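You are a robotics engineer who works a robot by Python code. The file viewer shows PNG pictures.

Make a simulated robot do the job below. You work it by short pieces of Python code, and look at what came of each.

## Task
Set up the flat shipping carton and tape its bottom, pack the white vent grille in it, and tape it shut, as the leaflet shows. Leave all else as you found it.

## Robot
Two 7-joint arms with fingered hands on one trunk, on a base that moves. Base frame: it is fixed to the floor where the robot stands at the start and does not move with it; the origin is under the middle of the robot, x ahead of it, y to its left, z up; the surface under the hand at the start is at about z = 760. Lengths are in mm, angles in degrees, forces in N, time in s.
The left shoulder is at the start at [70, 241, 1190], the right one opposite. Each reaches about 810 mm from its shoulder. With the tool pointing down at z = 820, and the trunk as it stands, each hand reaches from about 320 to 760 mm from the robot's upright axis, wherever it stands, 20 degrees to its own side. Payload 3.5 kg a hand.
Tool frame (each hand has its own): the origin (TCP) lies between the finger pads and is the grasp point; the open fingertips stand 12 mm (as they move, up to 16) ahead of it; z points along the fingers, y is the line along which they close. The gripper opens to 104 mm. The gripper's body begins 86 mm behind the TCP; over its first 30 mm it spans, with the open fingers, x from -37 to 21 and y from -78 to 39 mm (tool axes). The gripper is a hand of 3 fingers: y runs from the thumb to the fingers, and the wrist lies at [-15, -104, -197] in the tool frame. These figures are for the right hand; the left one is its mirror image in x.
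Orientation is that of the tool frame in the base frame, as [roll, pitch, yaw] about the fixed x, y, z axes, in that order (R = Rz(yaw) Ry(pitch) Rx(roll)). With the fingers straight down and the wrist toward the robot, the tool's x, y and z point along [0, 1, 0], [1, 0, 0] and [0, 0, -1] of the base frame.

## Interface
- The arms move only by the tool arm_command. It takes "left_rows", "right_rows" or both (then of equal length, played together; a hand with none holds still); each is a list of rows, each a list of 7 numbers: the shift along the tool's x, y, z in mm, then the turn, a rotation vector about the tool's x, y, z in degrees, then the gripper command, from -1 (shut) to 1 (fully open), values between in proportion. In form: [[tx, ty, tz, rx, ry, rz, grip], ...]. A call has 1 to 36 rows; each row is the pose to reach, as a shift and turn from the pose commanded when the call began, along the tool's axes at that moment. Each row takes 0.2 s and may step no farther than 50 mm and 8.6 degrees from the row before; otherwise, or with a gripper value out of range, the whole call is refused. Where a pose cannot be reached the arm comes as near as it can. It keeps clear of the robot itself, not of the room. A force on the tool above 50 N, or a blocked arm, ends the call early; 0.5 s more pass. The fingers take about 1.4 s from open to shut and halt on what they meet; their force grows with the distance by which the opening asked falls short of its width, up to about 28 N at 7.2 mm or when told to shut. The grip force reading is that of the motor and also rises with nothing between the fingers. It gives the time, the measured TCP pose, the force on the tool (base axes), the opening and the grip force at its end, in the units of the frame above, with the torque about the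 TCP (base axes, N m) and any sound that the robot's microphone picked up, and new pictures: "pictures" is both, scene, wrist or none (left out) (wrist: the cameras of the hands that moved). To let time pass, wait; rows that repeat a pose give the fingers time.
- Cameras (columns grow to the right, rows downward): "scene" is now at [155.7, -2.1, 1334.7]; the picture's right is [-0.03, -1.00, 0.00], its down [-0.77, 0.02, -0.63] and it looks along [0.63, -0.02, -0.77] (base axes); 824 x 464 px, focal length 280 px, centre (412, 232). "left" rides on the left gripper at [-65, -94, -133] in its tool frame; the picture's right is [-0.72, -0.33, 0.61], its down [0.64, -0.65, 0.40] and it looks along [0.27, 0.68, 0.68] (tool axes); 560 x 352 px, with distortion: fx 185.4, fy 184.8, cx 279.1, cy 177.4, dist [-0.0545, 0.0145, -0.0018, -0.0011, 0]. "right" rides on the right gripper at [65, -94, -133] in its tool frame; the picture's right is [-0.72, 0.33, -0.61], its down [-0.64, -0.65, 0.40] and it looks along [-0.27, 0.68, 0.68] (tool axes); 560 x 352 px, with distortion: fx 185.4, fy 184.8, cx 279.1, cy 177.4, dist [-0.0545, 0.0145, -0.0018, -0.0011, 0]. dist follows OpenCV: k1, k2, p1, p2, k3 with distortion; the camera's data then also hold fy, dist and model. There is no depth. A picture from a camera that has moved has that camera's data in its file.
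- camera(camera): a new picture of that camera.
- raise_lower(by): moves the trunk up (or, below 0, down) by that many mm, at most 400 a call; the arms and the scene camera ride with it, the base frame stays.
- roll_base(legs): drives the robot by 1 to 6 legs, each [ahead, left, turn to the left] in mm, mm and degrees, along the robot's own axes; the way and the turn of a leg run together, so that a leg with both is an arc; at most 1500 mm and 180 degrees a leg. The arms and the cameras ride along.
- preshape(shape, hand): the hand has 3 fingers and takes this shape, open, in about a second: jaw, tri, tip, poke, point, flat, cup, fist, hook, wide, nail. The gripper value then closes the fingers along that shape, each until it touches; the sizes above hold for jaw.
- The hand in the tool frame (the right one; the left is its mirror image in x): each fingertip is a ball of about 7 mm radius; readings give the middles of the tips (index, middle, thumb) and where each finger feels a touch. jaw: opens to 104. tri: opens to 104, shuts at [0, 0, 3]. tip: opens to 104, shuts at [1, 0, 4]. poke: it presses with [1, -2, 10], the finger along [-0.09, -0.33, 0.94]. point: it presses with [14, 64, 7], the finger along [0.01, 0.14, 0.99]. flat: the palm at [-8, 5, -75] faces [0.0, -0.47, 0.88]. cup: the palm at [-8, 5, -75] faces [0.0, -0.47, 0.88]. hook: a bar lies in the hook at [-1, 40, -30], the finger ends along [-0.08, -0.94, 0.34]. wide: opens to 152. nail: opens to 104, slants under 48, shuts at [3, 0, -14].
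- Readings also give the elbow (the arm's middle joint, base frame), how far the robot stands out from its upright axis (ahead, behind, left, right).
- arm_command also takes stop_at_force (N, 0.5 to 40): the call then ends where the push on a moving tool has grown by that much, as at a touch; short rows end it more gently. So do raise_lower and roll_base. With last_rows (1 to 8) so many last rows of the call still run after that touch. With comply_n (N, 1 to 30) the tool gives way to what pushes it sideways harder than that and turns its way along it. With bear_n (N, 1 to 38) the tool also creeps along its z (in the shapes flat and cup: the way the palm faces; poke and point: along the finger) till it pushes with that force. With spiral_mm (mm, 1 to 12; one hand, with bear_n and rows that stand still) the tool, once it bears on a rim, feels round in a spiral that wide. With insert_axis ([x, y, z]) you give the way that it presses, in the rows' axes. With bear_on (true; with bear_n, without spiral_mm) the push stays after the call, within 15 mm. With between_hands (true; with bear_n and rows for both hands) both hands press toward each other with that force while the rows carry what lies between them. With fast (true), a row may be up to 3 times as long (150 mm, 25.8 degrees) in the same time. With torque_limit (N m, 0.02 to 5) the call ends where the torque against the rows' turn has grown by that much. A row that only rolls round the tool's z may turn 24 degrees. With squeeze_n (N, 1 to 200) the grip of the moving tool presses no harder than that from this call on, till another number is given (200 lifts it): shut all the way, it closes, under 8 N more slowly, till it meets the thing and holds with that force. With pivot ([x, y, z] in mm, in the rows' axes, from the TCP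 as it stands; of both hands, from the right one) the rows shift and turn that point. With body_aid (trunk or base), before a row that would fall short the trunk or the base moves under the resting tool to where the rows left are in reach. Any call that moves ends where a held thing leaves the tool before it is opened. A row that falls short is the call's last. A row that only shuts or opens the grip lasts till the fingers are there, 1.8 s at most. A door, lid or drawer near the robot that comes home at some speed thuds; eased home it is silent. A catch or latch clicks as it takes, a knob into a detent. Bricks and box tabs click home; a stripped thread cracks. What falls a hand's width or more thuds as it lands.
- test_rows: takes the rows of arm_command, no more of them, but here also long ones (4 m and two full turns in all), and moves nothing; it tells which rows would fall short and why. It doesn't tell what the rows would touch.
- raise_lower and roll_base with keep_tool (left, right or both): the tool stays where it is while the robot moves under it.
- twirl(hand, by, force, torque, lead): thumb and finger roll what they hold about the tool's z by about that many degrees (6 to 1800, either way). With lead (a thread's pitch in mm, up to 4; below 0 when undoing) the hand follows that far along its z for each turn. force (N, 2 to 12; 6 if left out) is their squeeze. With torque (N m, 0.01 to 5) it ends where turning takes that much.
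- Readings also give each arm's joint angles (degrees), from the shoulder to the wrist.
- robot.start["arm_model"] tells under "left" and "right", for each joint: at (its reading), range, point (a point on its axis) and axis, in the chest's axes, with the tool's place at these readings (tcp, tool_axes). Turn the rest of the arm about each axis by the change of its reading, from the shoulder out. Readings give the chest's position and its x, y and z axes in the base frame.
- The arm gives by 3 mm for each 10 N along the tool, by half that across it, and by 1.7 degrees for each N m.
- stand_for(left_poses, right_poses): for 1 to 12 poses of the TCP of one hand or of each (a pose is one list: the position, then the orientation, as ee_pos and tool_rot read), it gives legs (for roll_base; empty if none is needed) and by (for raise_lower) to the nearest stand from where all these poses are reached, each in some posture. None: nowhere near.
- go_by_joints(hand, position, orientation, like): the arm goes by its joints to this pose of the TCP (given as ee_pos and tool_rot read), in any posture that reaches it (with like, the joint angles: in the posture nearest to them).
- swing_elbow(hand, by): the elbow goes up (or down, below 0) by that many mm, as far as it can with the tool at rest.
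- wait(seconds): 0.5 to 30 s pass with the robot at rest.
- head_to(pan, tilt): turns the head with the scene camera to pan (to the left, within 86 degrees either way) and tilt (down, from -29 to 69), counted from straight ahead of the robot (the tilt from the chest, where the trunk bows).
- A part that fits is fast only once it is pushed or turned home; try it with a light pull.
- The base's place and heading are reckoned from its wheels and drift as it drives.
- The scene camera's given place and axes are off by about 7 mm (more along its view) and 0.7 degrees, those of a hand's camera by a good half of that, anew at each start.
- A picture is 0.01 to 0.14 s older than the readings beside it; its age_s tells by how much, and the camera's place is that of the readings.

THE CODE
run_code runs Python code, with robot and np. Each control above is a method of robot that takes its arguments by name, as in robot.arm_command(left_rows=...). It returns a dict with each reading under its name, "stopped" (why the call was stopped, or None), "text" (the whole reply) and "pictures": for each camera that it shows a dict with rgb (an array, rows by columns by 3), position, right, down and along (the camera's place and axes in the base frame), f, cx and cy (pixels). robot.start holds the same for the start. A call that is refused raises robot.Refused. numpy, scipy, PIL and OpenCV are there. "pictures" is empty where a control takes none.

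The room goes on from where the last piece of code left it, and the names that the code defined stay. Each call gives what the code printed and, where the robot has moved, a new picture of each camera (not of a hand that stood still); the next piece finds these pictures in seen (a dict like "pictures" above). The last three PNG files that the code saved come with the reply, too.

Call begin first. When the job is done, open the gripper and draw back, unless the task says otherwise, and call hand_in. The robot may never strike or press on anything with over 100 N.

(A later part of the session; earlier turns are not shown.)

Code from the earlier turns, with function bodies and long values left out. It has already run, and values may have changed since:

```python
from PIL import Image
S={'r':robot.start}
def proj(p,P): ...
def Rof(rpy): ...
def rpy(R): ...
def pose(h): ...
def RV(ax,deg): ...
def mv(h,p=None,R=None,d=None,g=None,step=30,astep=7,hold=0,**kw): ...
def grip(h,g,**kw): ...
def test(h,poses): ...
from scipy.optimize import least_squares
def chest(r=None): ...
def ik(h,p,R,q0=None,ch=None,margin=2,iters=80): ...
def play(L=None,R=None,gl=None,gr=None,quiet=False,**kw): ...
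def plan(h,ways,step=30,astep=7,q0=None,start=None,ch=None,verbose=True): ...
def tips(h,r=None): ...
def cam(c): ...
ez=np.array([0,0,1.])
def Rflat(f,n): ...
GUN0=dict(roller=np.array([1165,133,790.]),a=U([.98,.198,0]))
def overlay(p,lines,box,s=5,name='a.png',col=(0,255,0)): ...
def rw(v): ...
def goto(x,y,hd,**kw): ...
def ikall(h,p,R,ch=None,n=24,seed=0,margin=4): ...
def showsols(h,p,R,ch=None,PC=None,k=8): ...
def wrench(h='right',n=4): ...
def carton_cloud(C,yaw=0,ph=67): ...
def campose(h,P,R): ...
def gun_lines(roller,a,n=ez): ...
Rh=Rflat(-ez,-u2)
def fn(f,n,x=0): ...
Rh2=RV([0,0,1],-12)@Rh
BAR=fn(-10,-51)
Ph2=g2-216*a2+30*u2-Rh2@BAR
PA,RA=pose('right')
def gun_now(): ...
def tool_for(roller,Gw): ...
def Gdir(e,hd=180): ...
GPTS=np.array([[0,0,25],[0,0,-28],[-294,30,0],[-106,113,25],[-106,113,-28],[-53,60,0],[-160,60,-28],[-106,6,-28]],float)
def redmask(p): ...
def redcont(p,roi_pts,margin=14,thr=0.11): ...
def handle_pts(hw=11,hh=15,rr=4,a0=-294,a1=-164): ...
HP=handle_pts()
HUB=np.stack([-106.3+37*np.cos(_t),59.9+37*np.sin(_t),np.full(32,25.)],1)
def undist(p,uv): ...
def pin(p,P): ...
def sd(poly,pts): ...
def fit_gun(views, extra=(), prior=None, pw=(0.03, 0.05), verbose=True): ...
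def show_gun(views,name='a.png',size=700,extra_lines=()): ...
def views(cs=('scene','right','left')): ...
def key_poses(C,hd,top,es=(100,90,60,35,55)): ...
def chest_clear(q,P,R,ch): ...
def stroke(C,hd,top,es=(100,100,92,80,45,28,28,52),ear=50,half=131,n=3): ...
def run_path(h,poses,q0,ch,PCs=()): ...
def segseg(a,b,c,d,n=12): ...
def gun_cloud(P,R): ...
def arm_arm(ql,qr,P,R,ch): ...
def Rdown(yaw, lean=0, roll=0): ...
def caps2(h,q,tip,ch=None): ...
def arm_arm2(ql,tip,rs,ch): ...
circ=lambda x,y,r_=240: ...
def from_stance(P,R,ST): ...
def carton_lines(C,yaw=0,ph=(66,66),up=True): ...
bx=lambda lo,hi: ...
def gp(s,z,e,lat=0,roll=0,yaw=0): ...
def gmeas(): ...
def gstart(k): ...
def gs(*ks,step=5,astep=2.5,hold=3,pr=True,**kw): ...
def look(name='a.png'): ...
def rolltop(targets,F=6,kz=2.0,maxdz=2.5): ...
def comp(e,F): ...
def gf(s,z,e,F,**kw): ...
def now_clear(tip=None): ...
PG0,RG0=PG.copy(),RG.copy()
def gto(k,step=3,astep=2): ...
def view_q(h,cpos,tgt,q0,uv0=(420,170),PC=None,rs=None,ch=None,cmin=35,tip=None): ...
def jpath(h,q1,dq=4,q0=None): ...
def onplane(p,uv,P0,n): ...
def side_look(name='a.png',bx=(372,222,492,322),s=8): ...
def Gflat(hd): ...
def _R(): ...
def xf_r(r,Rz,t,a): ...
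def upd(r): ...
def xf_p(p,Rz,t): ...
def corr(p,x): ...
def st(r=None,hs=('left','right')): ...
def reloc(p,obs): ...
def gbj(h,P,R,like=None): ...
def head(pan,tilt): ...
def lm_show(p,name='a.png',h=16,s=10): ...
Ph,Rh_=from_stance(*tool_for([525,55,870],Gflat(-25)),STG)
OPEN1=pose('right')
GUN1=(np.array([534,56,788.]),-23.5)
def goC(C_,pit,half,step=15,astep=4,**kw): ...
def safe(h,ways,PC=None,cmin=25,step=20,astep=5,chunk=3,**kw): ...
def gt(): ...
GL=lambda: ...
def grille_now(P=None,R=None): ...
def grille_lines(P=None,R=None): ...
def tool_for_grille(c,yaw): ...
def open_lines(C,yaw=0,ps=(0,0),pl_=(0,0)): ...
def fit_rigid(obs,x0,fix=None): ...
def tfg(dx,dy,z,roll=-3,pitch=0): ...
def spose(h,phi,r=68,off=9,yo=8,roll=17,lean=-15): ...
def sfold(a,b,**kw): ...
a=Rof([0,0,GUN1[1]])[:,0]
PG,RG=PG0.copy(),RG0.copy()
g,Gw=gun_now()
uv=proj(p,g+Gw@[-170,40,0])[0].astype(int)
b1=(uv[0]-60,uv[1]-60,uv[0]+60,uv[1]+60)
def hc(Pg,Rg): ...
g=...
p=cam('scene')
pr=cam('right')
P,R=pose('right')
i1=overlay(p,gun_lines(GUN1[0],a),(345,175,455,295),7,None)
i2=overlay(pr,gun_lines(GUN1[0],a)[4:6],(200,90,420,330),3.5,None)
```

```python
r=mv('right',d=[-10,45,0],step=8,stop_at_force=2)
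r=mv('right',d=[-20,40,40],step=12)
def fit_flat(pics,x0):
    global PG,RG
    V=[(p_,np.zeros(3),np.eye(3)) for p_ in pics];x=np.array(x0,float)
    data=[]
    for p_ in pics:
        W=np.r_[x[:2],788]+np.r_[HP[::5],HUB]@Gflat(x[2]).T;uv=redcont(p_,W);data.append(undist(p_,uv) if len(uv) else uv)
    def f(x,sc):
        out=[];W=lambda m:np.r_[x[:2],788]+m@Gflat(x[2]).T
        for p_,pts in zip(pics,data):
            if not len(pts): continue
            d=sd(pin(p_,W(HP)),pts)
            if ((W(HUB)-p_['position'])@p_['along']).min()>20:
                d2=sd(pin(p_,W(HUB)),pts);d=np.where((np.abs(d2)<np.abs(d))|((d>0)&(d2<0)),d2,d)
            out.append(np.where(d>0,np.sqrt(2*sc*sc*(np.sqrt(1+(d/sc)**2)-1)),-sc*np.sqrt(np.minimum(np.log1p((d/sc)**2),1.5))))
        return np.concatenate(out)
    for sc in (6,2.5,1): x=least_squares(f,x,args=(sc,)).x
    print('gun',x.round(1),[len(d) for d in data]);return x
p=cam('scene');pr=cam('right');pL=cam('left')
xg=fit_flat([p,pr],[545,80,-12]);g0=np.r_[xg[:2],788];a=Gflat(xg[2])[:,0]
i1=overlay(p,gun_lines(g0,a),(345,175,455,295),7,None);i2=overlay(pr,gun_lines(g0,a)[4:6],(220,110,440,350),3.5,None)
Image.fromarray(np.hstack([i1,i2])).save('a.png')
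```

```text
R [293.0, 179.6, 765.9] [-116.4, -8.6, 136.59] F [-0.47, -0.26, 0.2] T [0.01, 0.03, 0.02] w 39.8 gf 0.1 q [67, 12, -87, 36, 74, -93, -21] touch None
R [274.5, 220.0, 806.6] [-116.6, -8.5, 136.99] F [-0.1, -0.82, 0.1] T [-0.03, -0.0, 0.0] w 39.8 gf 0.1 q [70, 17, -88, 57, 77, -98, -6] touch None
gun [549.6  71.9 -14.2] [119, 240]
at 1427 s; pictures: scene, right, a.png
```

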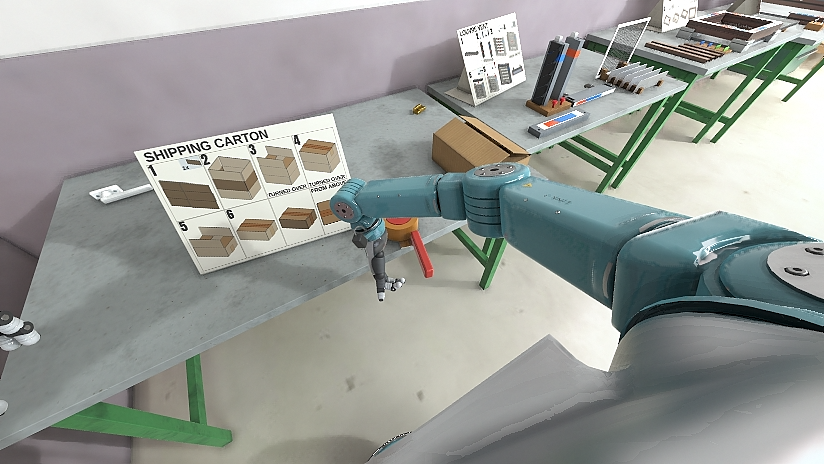

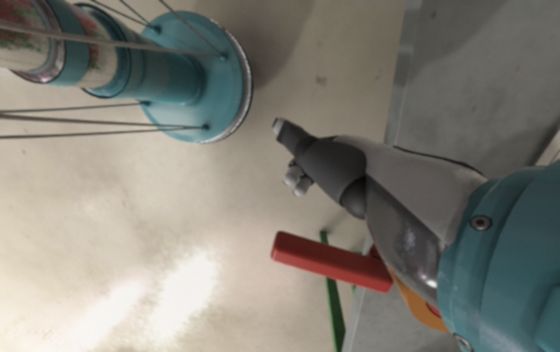

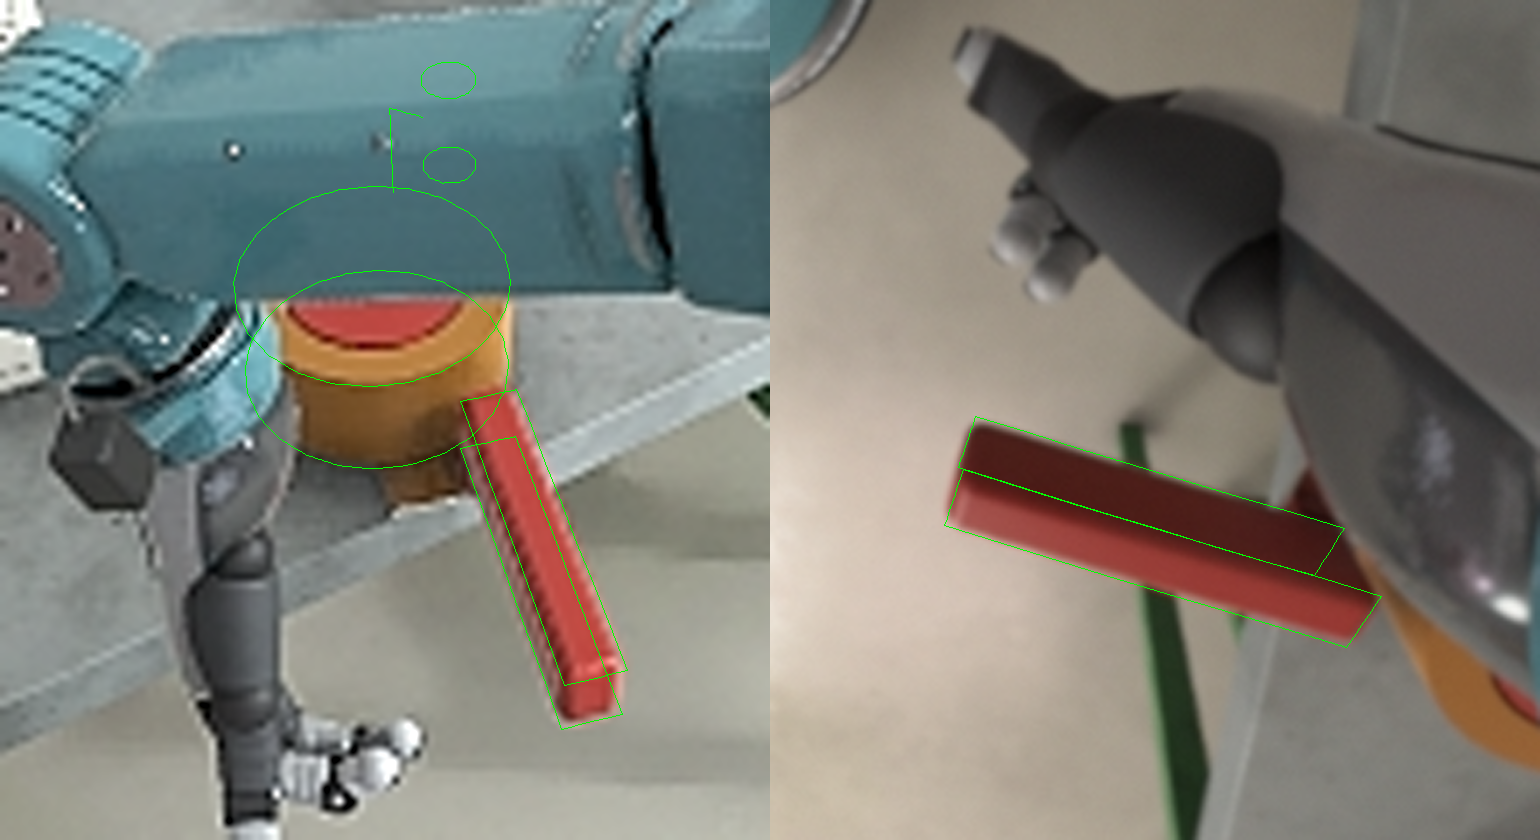

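```python
import linecache
ks=[k for k in linecache.cache if str(k).startswith('code')]
src={k:''.join(linecache.cache[k][2]) for k in ks}
g2=np.r_[xg[:2],790];a2=Gflat(xg[2])[:,0];u2=np.cross(ez,a2)
Rh=Rflat(-ez,-u2);Rh2=RV(ez,-12)@Rh;Ph2=g2-217*a2+30*u2-Rh2@BAR;print(Ph2,np.round(rpy(Rh2),1))
x=plan('right',[(Ph2+52*u2-26*a2,Rh2),(Ph2+20*u2-12*a2,Rh2),(Ph2,Rh2)])
r=mv('right',Ph2+52*u2-26*a2-[0,0,3],Rh2,step=8,astep=3,stop_at_force=2.5)
if not r['stopped']: r=mv('right',Ph2+20*u2-12*a2-[0,0,3],Rh2,step=4,stop_at_force=2.5)
if not r['stopped']: r=mv('right',Ph2+6*u2-[0,0,1],Rh2,step=3,stop_at_force=2.5)
if not r['stopped']: r=mv('right',Ph2,Rh2,step=2,stop_at_force=2.5,hold=2)
print((tips('right')-g2)@np.stack([a2,u2,ez],1))
p=cam('scene');pr=cam('right')
i1=overlay(p,gun_lines(g0,a2),(345,175,455,295),7,None);i2=overlay(pr,gun_lines(g0,a2)[4:6],(200,90,420,330),3.5,None)
Image.fromarray(np.hstack([i1,i2])).save('a.png')
```

```text
[324.07 108.21 780.  ] [-118.     0.   153.8]
  [312. 165. 780.] q [ 71.  20. -94.  60.  66. -90. -18.] err 0.0 leaflet (144, 'palm')
  [317. 131. 780.] q [ 71.  24. -95.  60.  66. -89. -21.] err 0.3 leaflet (143, 'palm')
  [324. 108. 780.] q [ 71.  25. -94.  57.  66. -87. -25.] err 0.3 leaflet (143, 'palm')
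R [310.8, 166.0, 776.0] [-117.8, 0.1, 153.39] F [0.86, -0.39, -0.3] T [-0.02, -0.0, 0.0] w 39.8 gf 0.0 q [70, 19, -94, 59, 66, -90, -18] touch None
R [318.7, 130.2, 776.7] [-118.2, 0.1, 153.99] F [-0.16, -0.32, 0.3] T [0.01, -0.04, 0.02] w 39.8 gf 0.2 q [70, 23, -93, 59, 65, -89, -22] touch None
R [324.9, 112.9, 781.3] [-118.4, 0.1, 153.99] F [-0.15, 0.38, 0.2] T [-0.01, 0.02, -0.02] w 39.8 gf 0.1 q [71, 25, -93, 58, 65, -88, -24] touch None
R [323.0, 109.0, 778.9] [-117.9, -0.4, 153.89] F [0.17, 1.06, 0.69] T [0.0, 0.0, -0.04] w 39.8 gf 0.0 q [70, 25, -93, 57, 65, -88, -25] touch [None, None, [28.2, 2.6, -61.3]]
[[-230.58   11.67  -32.71]
 [-213.18    3.76  -37.86]
 [-264.73   49.81  -34.18]]
at 1436 s; pictures: scene, right, a.png
```

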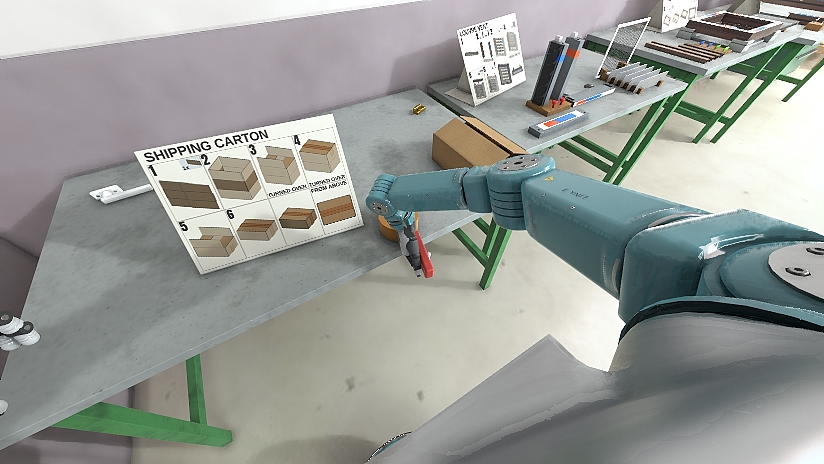

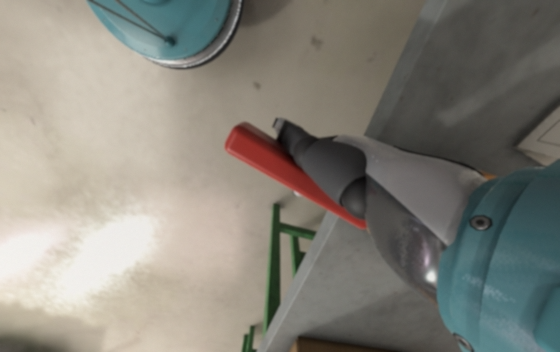

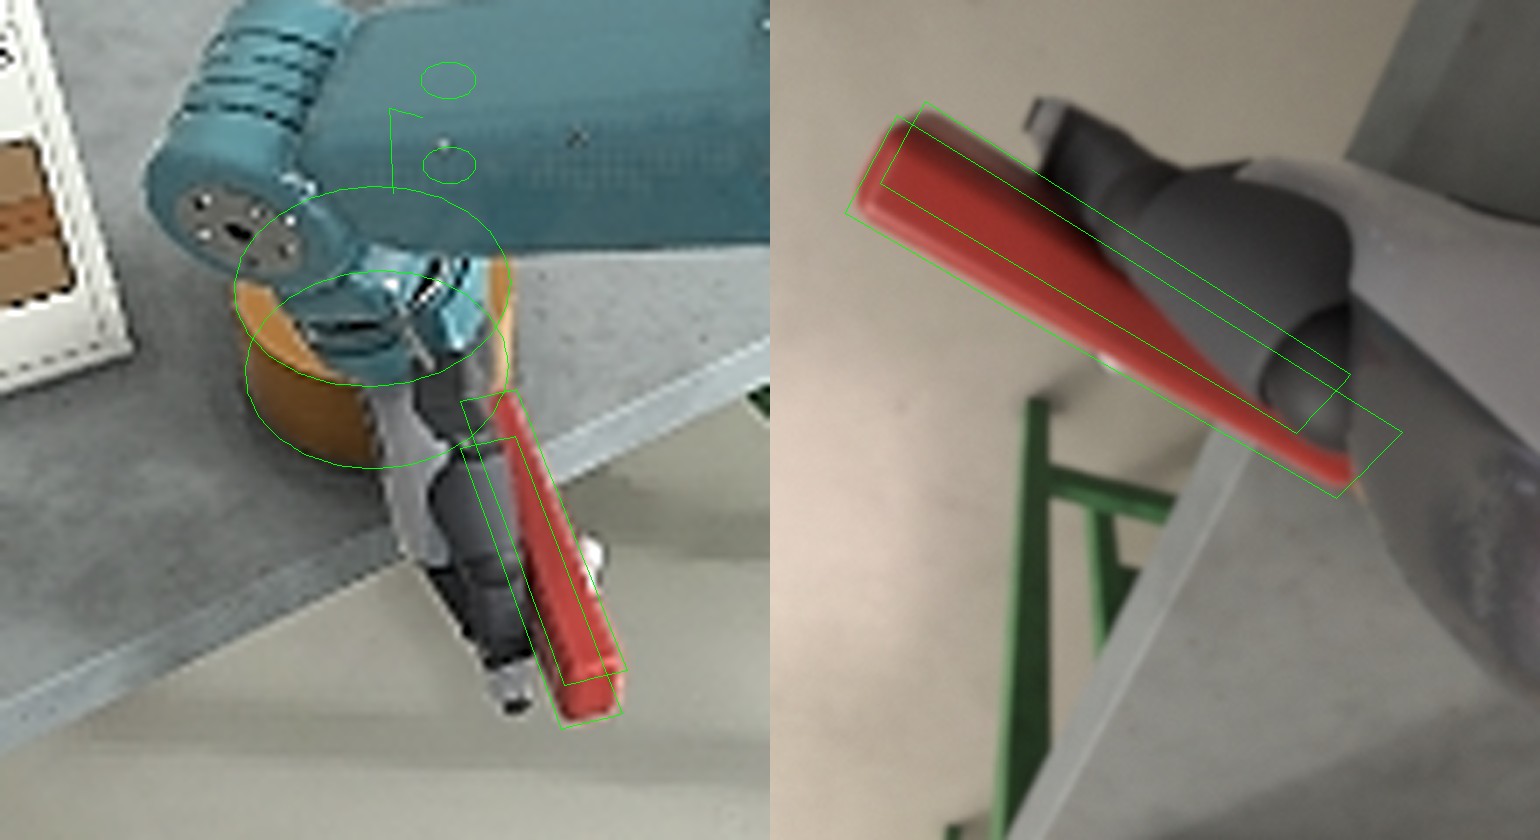

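```python
for g in (0.4,0.0):
    r=grip('right',g,n=3);print(r['right_fingertips'])
r=grip('right',-1,n=4);print(r['right_fingertips'])
pr=cam('right');a_=overlay(pr,gun_lines(g0,a2)[4:6],(170,60,420,310),3,None)
PA2,RA2=pose('right')
mv('right',d=[0,0,15],step=2,quiet=True);F,T=wrench(n=2);print(F,T@a2,T@u2,T[2],S['r'].get('right_touch'),S['r']['right_gripper_width'])
mv('right',d=[0,0,25],step=3,quiet=True);F,T=wrench(n=3);print(F,T@a2,T@u2,T[2],S['r'].get('right_touch'),S['r']['right_gripper_width'])
pr=cam('right');g,Gw=gun_now();b_=overlay(pr,gun_lines(g,Gw[:,0],Gw[:,2])[4:6],(170,60,420,310),3,None)
Image.fromarray(np.hstack([a_,b_])).save('a.png')
```

```text
R [322.8, 108.6, 778.5] [-117.6, -0.4, 153.69] F [0.27, -0.19, 0.26] T [-0.07, 0.09, -0.08] w 25.9 gf 2.2 q [70, 24, -93, 57, 65, -88, -25] touch [[8.9, 23.8, -30.0], None, [28.0, 2.2, -62.2]]
[[6.4, 17.8, -25.9], [-10.3, 17.1, -23.3], [49.3, 48.9, -42.3]]
R [323.1, 108.9, 778.6] [-117.7, -0.4, 153.89] F [0.25, -0.16, 0.07] T [-0.17, 0.11, -0.04] w 19.2 gf 3.3 q [70, 24, -93, 56, 65, -89, -25] touch [[9.0, 19.6, -31.5], [-11.1, 33.2, -54.9], [27.3, -1.5, -63.1]]
[[7.1, 12.2, -29.3], [-9.7, 9.3, -33.9], [49.3, 48.9, -42.3]]
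R [322.8, 108.7, 778.5] [-117.7, -0.6, 153.59] F [0.06, -0.39, 0.11] T [-0.1, 0.17, -0.15] w 11.4 gf 28.1 q [70, 24, -93, 56, 65, -89, -25] touch [[8.9, 3.4, -40.6], [-9.5, 4.7, -45.3], [24.4, -4.6, -67.6]]
[[6.9, 1.9, -38.3], [-9.7, 1.9, -41.8], [50.2, 48.5, -42.3]]
[-0.    0.14 -4.15] -0.3804598829213266 0.44550564248670355 -0.01 [[8.4, -4.3, -44.9], [-8.1, -1.6, -49.1], [20.0, -8.9, -72.2]] 4.8
[-0.   -0.11 -4.31] -0.34365598691695637 0.43587779427842116 0.01 [[6.5, -5.3, -44.3], [-8.5, -0.5, -50.4], [19.8, -8.7, -72.3]] 4.9
at 1446 s; pictures: scene, right, a.png
```

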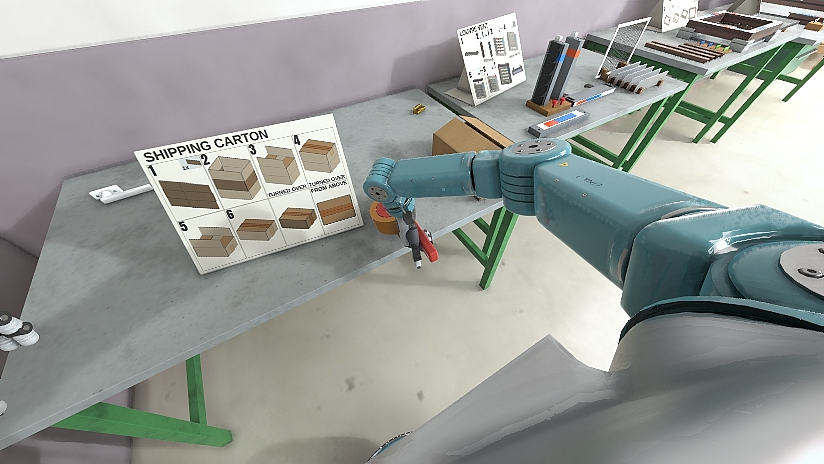

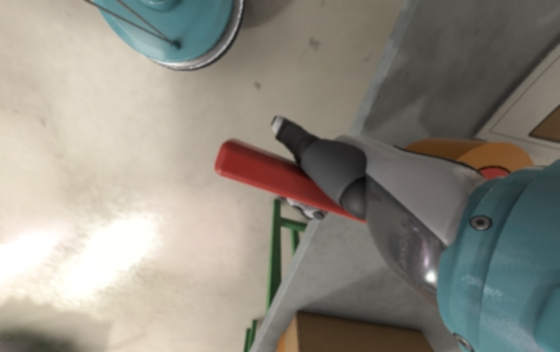

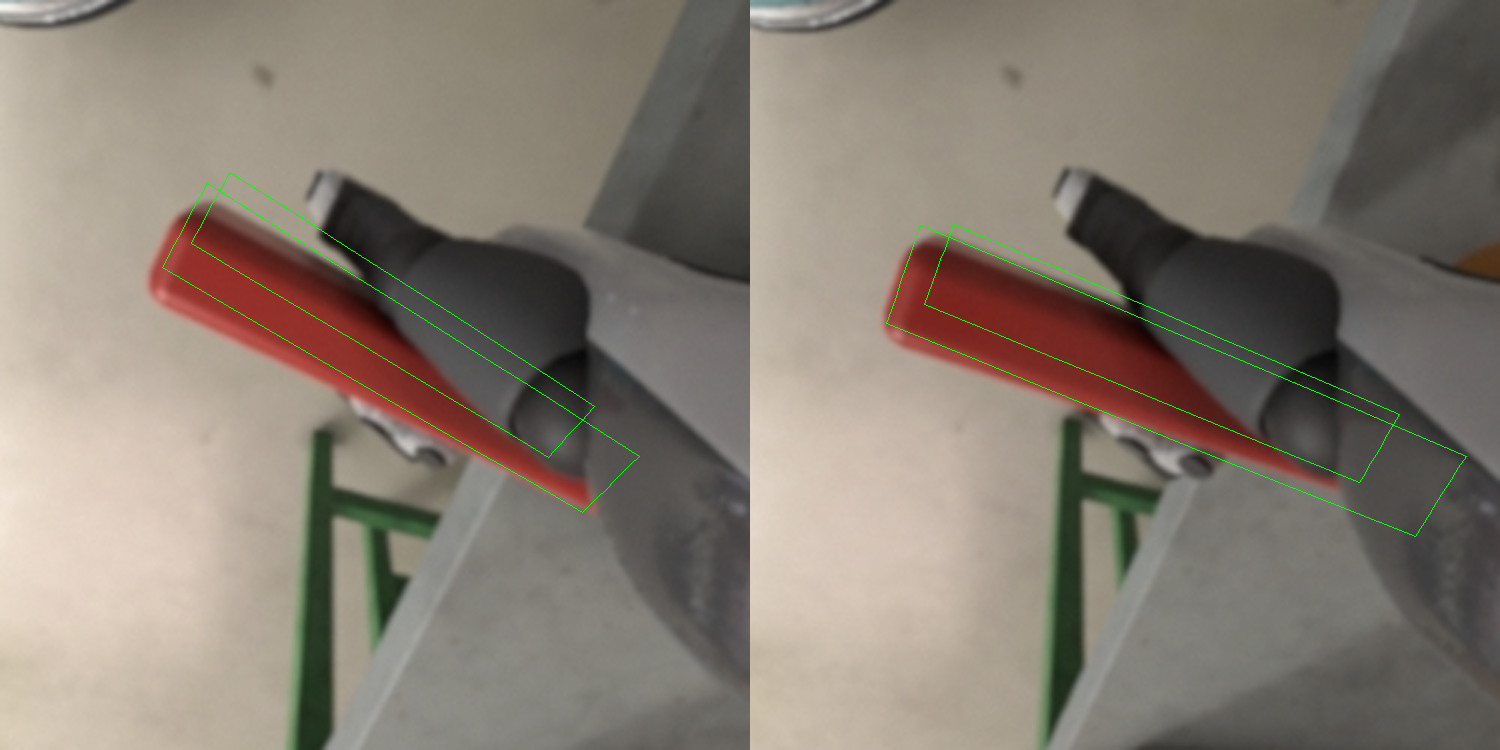

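```python
mv('right',d=[0,0,60],step=8,quiet=True)
r=upd(robot.raise_lower(by=65));st(r,['right'])
r=goto(-260,400,0)
hd=S['r']['robot x, y, heading'][2]
w2=tool_for(rw([460,-60,890]),Gdir(88,hd+125))
x=plan('right',[w2],step=15,astep=4)
q=S['r']['right_joint angles']
for p_,R_ in x[::4]+[x[-1]]:
    q,e=ik('right',p_,R_,q);g=(p_+R_@PG)+GPTS@(R_@RG).T;print(q.round(),round(e,1),g.min(0).round(),g.max(0).round(),round(chest_clear(q,p_,R_,chest())))
print(test('right',x[:36]));print(pose('left')[0])
```

```text
R [322.9, 108.8, 944.7] [-117.7, -0.2, 153.49] F [-0.25, 0.37, -4.3] T [-0.25, 0.5, 0.01] w 4.8 gf 28.3 q [65, 27, -67, 67, 51, -109, -30] touch [[7.5, -4.8, -44.5], [-12.0, 25.7, -60.0], [19.9, -9.2, -71.5]]
base [-258.3, 403.3, -0.01] None chest [-230.2, 402.6, 1283.0]
  [ 215.  382. 1130.] q [  8.   2.  -9. 108.  88. -40.  34.] err 0.0 leaflet (317, 'palm')
[  66.   27.  -65.   66.   54. -110.  -29.] 0.0 [161.  73. 949.] [ 449.  204. 1019.] 266
[  66.   26.  -57.   61.   62. -111.  -25.] 0.0 [173.  53. 969.] [ 443.  198. 1034.] 271
[  66.   25.  -49.   58.   70. -111.  -19.] 0.1 [186.  33. 963.] [ 428.  203. 1057.] 278
[  63.   26.  -41.   58.   78. -109.  -11.] 0.1 [197.  23. 951.] [ 406.  225. 1070.] 288
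[  58.   27.  -32.   62.   85. -105.   -2.] 0.2 [207.  27. 934.] [ 395.  243. 1092.] 296
[ 51.  28. -25.  69.  92. -98.   7.] 0.2 [215.  45. 916.] [ 387.  259. 1117.] 297
[ 41.  27. -17.  78.  96. -89.  16.] 0.2 [221.  79. 900.] [ 373.  272. 1137.] 284
[ 32.  24. -12.  87.  98. -77.  23.] 0.2 [223. 128. 887.] [ 353.  285. 1154.] 264
[ 22.  19.  -9.  96.  97. -63.  29.] 0.3 [222. 169. 881.] [ 331.  298. 1168.] 239
[ 14.  10.  -8. 104.  92. -49.  33.] 0.0 [197. 204. 882.] [ 306.  317. 1179.] 189
[  8.   3. -10. 108.  88. -39.  34.] 0.1 [181. 239. 890.] [ 287.  359. 1185.] 157
every row is in reach
right fingertips at the last pose, as now bent (base frame): [[307.0, 253.0, 1112.0], [309.0, 251.0, 1095.0], [365.0, 250.0, 1152.0]]
[ 166.1  697.4 1099.6]
at 1452 s; pictures: scene, right, left
```

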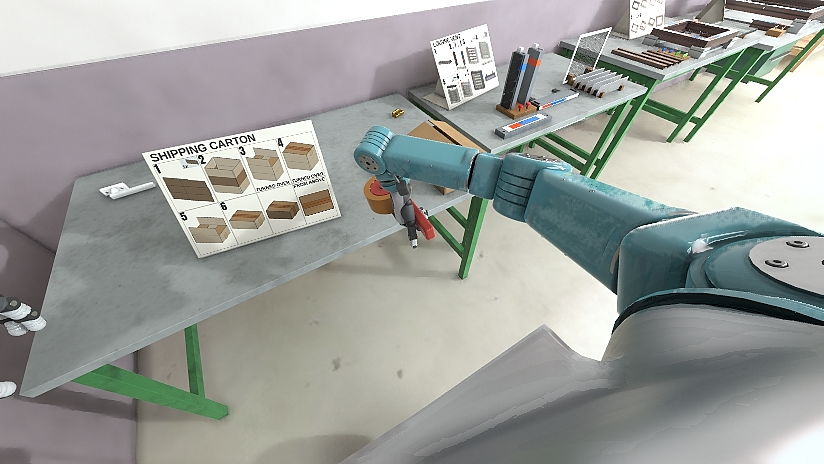

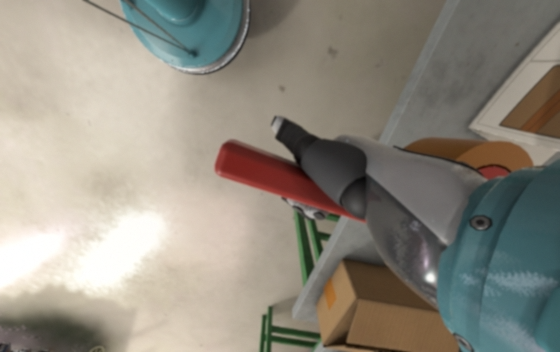

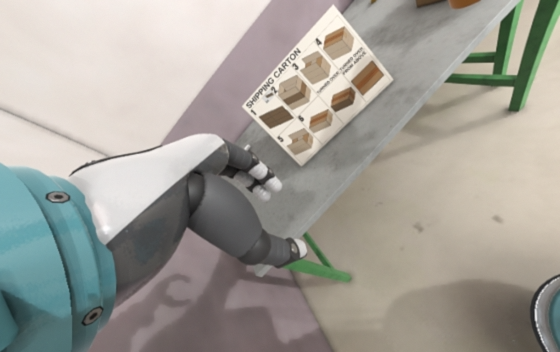

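```python
r=play(R=x);F,T=wrench(n=2);print(F,T)
p=head(-5,45)
V=views();PG,RG=fit_gun(V);show_gun(V,size=600);print(PG.round(1),np.round(rpy(RG),1),hc(PG,RG))
```

```text
R [215.5, 383.2, 1128.9] [-14.1, -69.0, -76.31] F [0.96, -0.38, -4.0] T [0.34, 0.03, 0.01] w 1.0 gf 27.7 q [12, 13, -19, 107, 97, -28, 32] touch [[6.8, -8.8, -51.4], [-8.9, -5.7, -56.7], [18.5, -9.7, -73.9]]
[ 0.14 -0.05 -4.17] [0.3  0.06 0.  ]
gun shift(a,u,n) [1.2 1.8 2. ] rot [ 9.8  4.1 -2.7] roller moved (gun axes) [ -1.2  -6.5 -19.5] npts [187, 248, 0]
crop (364, 178) scale 4.225
crop (210, 2) scale 1.714
crop (426, 0) scale 4.478
[-216.2   19.5 -102.9] [-117.6   17.3  171.3] (array([  0. ,   0.6, -63.4]), 'a at x=0', -218.5, 'axis', array([-0.94,  0.14, -0.3 ]), 'u', array([ 0.33,  0.42, -0.85]), 'n', array([ 0.  , -0.9 , -0.44]))
at 1463 s; pictures: scene, right, a.png
```

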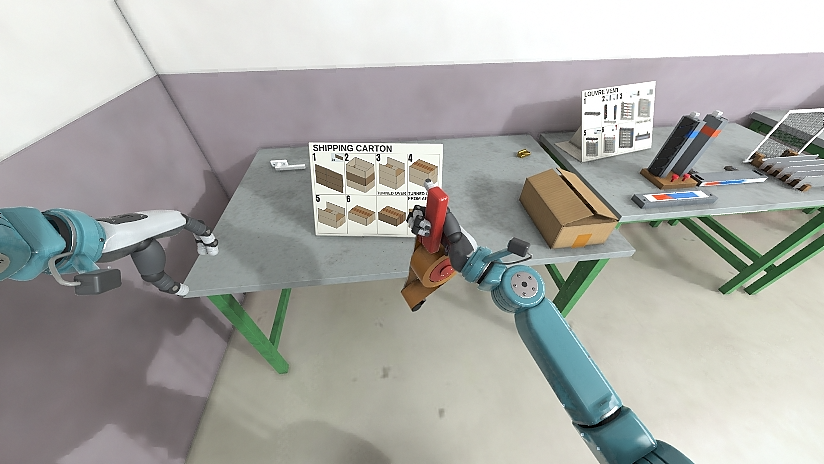

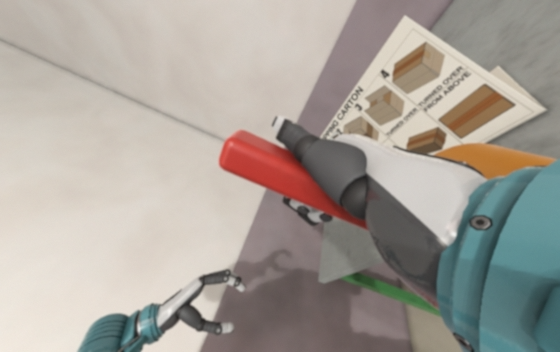

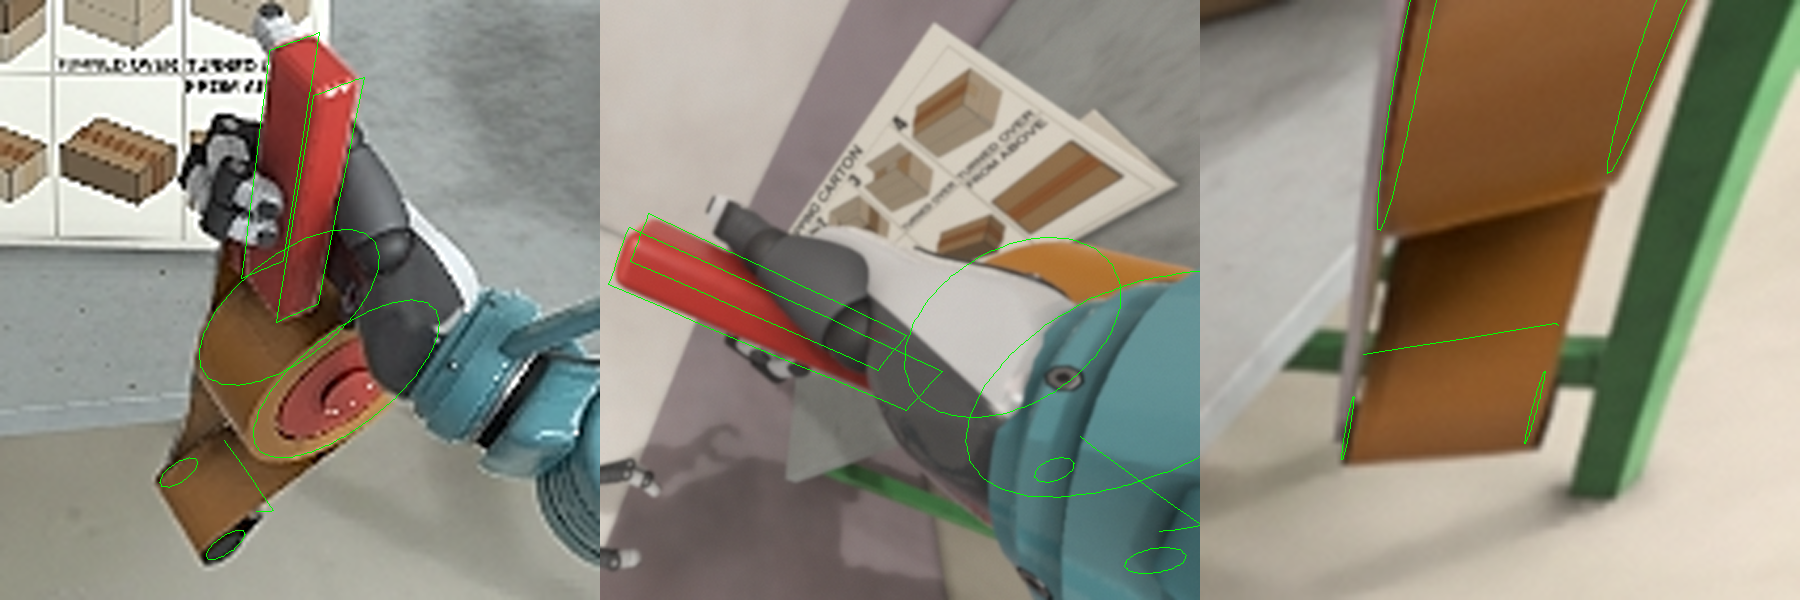

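```python
i0=[i for i,k in enumerate(ks) if 'RH1=' in src[k]][0]
out=''
for i in range(i0,i0+22): out+='##### '+ks[i]+src[ks[i]][:1100]+'\n'
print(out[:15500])
```

```text
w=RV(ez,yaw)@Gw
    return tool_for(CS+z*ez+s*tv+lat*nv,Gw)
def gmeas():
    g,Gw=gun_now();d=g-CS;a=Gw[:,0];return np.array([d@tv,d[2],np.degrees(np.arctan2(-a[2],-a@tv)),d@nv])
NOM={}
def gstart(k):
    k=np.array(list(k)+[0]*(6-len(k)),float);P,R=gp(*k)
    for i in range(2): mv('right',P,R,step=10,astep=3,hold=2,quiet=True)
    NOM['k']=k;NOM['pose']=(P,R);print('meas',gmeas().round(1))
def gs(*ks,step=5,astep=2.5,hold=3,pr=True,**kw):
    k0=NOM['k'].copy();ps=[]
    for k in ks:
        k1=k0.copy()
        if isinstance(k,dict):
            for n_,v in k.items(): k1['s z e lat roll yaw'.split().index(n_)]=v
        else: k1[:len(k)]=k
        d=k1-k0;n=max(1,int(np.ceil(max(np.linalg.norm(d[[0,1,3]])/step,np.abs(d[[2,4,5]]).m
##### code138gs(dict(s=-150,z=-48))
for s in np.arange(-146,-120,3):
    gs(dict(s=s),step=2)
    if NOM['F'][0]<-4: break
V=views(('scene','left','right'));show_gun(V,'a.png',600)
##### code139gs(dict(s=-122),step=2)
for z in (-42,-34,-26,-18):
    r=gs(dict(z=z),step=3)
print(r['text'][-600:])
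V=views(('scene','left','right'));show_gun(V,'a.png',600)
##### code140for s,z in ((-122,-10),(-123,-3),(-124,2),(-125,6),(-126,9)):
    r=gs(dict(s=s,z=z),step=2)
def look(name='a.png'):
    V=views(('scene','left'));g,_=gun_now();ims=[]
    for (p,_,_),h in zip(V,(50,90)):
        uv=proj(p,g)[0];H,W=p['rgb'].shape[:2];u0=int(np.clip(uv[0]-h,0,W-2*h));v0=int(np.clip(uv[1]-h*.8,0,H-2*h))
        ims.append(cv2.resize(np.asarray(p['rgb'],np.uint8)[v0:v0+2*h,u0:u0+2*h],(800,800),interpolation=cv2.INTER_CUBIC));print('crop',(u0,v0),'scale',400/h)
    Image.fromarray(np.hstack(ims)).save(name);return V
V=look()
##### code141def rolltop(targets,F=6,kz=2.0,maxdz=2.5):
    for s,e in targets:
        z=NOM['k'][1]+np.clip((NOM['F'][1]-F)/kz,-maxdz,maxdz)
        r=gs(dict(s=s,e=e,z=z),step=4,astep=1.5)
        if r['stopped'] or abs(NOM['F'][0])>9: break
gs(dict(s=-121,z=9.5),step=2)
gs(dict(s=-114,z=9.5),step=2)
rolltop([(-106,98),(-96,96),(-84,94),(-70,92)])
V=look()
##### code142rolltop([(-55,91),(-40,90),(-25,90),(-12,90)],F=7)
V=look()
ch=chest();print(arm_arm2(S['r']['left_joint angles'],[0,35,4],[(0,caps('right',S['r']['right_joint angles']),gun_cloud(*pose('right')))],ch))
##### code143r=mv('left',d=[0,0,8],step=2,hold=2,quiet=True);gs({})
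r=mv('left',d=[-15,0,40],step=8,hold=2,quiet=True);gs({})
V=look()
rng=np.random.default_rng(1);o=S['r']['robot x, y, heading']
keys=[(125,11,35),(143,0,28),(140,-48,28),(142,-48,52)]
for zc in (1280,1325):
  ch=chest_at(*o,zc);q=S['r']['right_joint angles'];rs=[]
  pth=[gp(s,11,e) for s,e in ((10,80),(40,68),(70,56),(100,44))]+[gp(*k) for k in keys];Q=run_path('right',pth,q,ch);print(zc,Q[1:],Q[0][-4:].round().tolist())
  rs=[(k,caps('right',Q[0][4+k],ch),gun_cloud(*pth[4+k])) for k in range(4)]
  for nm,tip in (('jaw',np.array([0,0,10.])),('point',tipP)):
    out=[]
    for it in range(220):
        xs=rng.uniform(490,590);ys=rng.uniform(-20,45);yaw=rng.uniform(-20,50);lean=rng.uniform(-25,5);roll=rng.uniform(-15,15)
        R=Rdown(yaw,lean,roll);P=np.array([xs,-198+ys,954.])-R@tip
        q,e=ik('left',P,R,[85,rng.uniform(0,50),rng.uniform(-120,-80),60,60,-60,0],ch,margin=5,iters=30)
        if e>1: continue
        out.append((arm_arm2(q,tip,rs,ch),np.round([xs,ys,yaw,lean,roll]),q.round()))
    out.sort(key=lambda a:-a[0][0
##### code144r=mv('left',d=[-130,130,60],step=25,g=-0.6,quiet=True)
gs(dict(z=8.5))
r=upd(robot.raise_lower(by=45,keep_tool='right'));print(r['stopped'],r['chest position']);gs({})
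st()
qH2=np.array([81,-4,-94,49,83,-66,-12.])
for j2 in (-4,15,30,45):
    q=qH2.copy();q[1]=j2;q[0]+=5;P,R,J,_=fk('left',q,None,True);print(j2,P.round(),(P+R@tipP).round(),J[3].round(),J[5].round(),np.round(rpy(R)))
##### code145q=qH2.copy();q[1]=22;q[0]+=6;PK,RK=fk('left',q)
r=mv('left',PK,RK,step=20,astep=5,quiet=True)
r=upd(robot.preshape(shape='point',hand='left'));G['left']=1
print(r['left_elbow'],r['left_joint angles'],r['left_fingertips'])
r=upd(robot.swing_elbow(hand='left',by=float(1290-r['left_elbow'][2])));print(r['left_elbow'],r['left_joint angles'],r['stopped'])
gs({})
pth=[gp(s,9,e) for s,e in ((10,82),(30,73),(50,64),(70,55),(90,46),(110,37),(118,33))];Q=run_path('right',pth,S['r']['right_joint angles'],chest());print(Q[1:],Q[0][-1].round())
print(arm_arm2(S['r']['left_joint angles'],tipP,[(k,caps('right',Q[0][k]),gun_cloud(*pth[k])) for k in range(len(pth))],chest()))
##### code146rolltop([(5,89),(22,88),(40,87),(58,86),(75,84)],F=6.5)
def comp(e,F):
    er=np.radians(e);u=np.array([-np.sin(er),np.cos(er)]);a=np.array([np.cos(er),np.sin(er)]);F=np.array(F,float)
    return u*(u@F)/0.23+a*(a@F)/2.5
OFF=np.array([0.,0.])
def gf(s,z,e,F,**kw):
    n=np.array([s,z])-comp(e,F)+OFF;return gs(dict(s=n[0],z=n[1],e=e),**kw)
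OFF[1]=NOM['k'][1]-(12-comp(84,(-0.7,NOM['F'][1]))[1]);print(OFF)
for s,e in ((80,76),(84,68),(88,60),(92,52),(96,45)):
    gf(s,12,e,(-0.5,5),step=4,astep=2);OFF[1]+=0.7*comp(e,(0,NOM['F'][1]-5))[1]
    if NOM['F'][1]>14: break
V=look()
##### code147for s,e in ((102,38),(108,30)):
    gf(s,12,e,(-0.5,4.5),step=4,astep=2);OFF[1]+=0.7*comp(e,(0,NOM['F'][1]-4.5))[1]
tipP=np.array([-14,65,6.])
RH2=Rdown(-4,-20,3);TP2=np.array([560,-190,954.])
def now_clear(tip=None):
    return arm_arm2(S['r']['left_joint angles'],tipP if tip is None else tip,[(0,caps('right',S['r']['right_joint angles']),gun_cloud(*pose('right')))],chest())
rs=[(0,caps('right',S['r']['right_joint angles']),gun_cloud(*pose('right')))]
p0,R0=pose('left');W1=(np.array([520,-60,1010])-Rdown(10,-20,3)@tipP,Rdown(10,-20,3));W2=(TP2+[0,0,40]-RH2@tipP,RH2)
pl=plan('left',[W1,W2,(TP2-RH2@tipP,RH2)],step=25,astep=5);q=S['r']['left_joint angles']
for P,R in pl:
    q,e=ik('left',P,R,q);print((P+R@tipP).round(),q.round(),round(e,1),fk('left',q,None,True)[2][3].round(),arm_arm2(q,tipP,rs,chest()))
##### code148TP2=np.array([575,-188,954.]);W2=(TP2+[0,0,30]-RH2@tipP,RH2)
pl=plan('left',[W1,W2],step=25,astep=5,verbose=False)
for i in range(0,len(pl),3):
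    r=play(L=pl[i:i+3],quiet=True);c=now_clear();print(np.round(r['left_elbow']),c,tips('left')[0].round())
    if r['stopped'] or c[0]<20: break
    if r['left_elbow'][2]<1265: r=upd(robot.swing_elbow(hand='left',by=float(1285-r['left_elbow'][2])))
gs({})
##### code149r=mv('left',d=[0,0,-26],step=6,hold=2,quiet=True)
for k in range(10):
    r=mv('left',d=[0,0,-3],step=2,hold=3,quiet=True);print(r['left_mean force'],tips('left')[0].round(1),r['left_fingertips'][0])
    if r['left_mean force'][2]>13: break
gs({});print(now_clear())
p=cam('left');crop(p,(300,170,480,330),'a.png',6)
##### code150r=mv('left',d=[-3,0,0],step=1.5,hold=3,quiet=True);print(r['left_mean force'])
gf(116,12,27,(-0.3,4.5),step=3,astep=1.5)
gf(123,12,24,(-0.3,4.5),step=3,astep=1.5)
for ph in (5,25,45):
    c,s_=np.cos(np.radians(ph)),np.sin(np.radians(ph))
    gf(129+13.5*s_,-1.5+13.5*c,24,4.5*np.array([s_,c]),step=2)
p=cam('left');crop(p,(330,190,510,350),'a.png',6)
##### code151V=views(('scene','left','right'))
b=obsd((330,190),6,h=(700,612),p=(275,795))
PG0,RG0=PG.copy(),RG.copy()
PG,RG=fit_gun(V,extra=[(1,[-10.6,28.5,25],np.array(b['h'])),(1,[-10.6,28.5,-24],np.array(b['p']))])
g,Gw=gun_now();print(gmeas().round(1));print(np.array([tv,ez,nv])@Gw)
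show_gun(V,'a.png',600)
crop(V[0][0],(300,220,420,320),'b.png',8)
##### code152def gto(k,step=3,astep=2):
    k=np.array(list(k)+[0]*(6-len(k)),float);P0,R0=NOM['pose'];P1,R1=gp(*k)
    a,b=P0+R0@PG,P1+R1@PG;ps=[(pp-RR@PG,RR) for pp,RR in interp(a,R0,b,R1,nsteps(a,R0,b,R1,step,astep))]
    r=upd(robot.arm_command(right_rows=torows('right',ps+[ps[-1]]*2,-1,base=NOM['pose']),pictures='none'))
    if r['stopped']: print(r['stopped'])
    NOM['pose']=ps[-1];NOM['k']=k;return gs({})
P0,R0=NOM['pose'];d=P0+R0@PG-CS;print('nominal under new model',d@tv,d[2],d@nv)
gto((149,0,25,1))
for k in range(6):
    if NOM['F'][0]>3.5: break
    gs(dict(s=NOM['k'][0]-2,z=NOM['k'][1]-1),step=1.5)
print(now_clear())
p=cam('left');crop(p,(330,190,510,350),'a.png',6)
at 1463 s; pictures: none, as the robot has not moved
```

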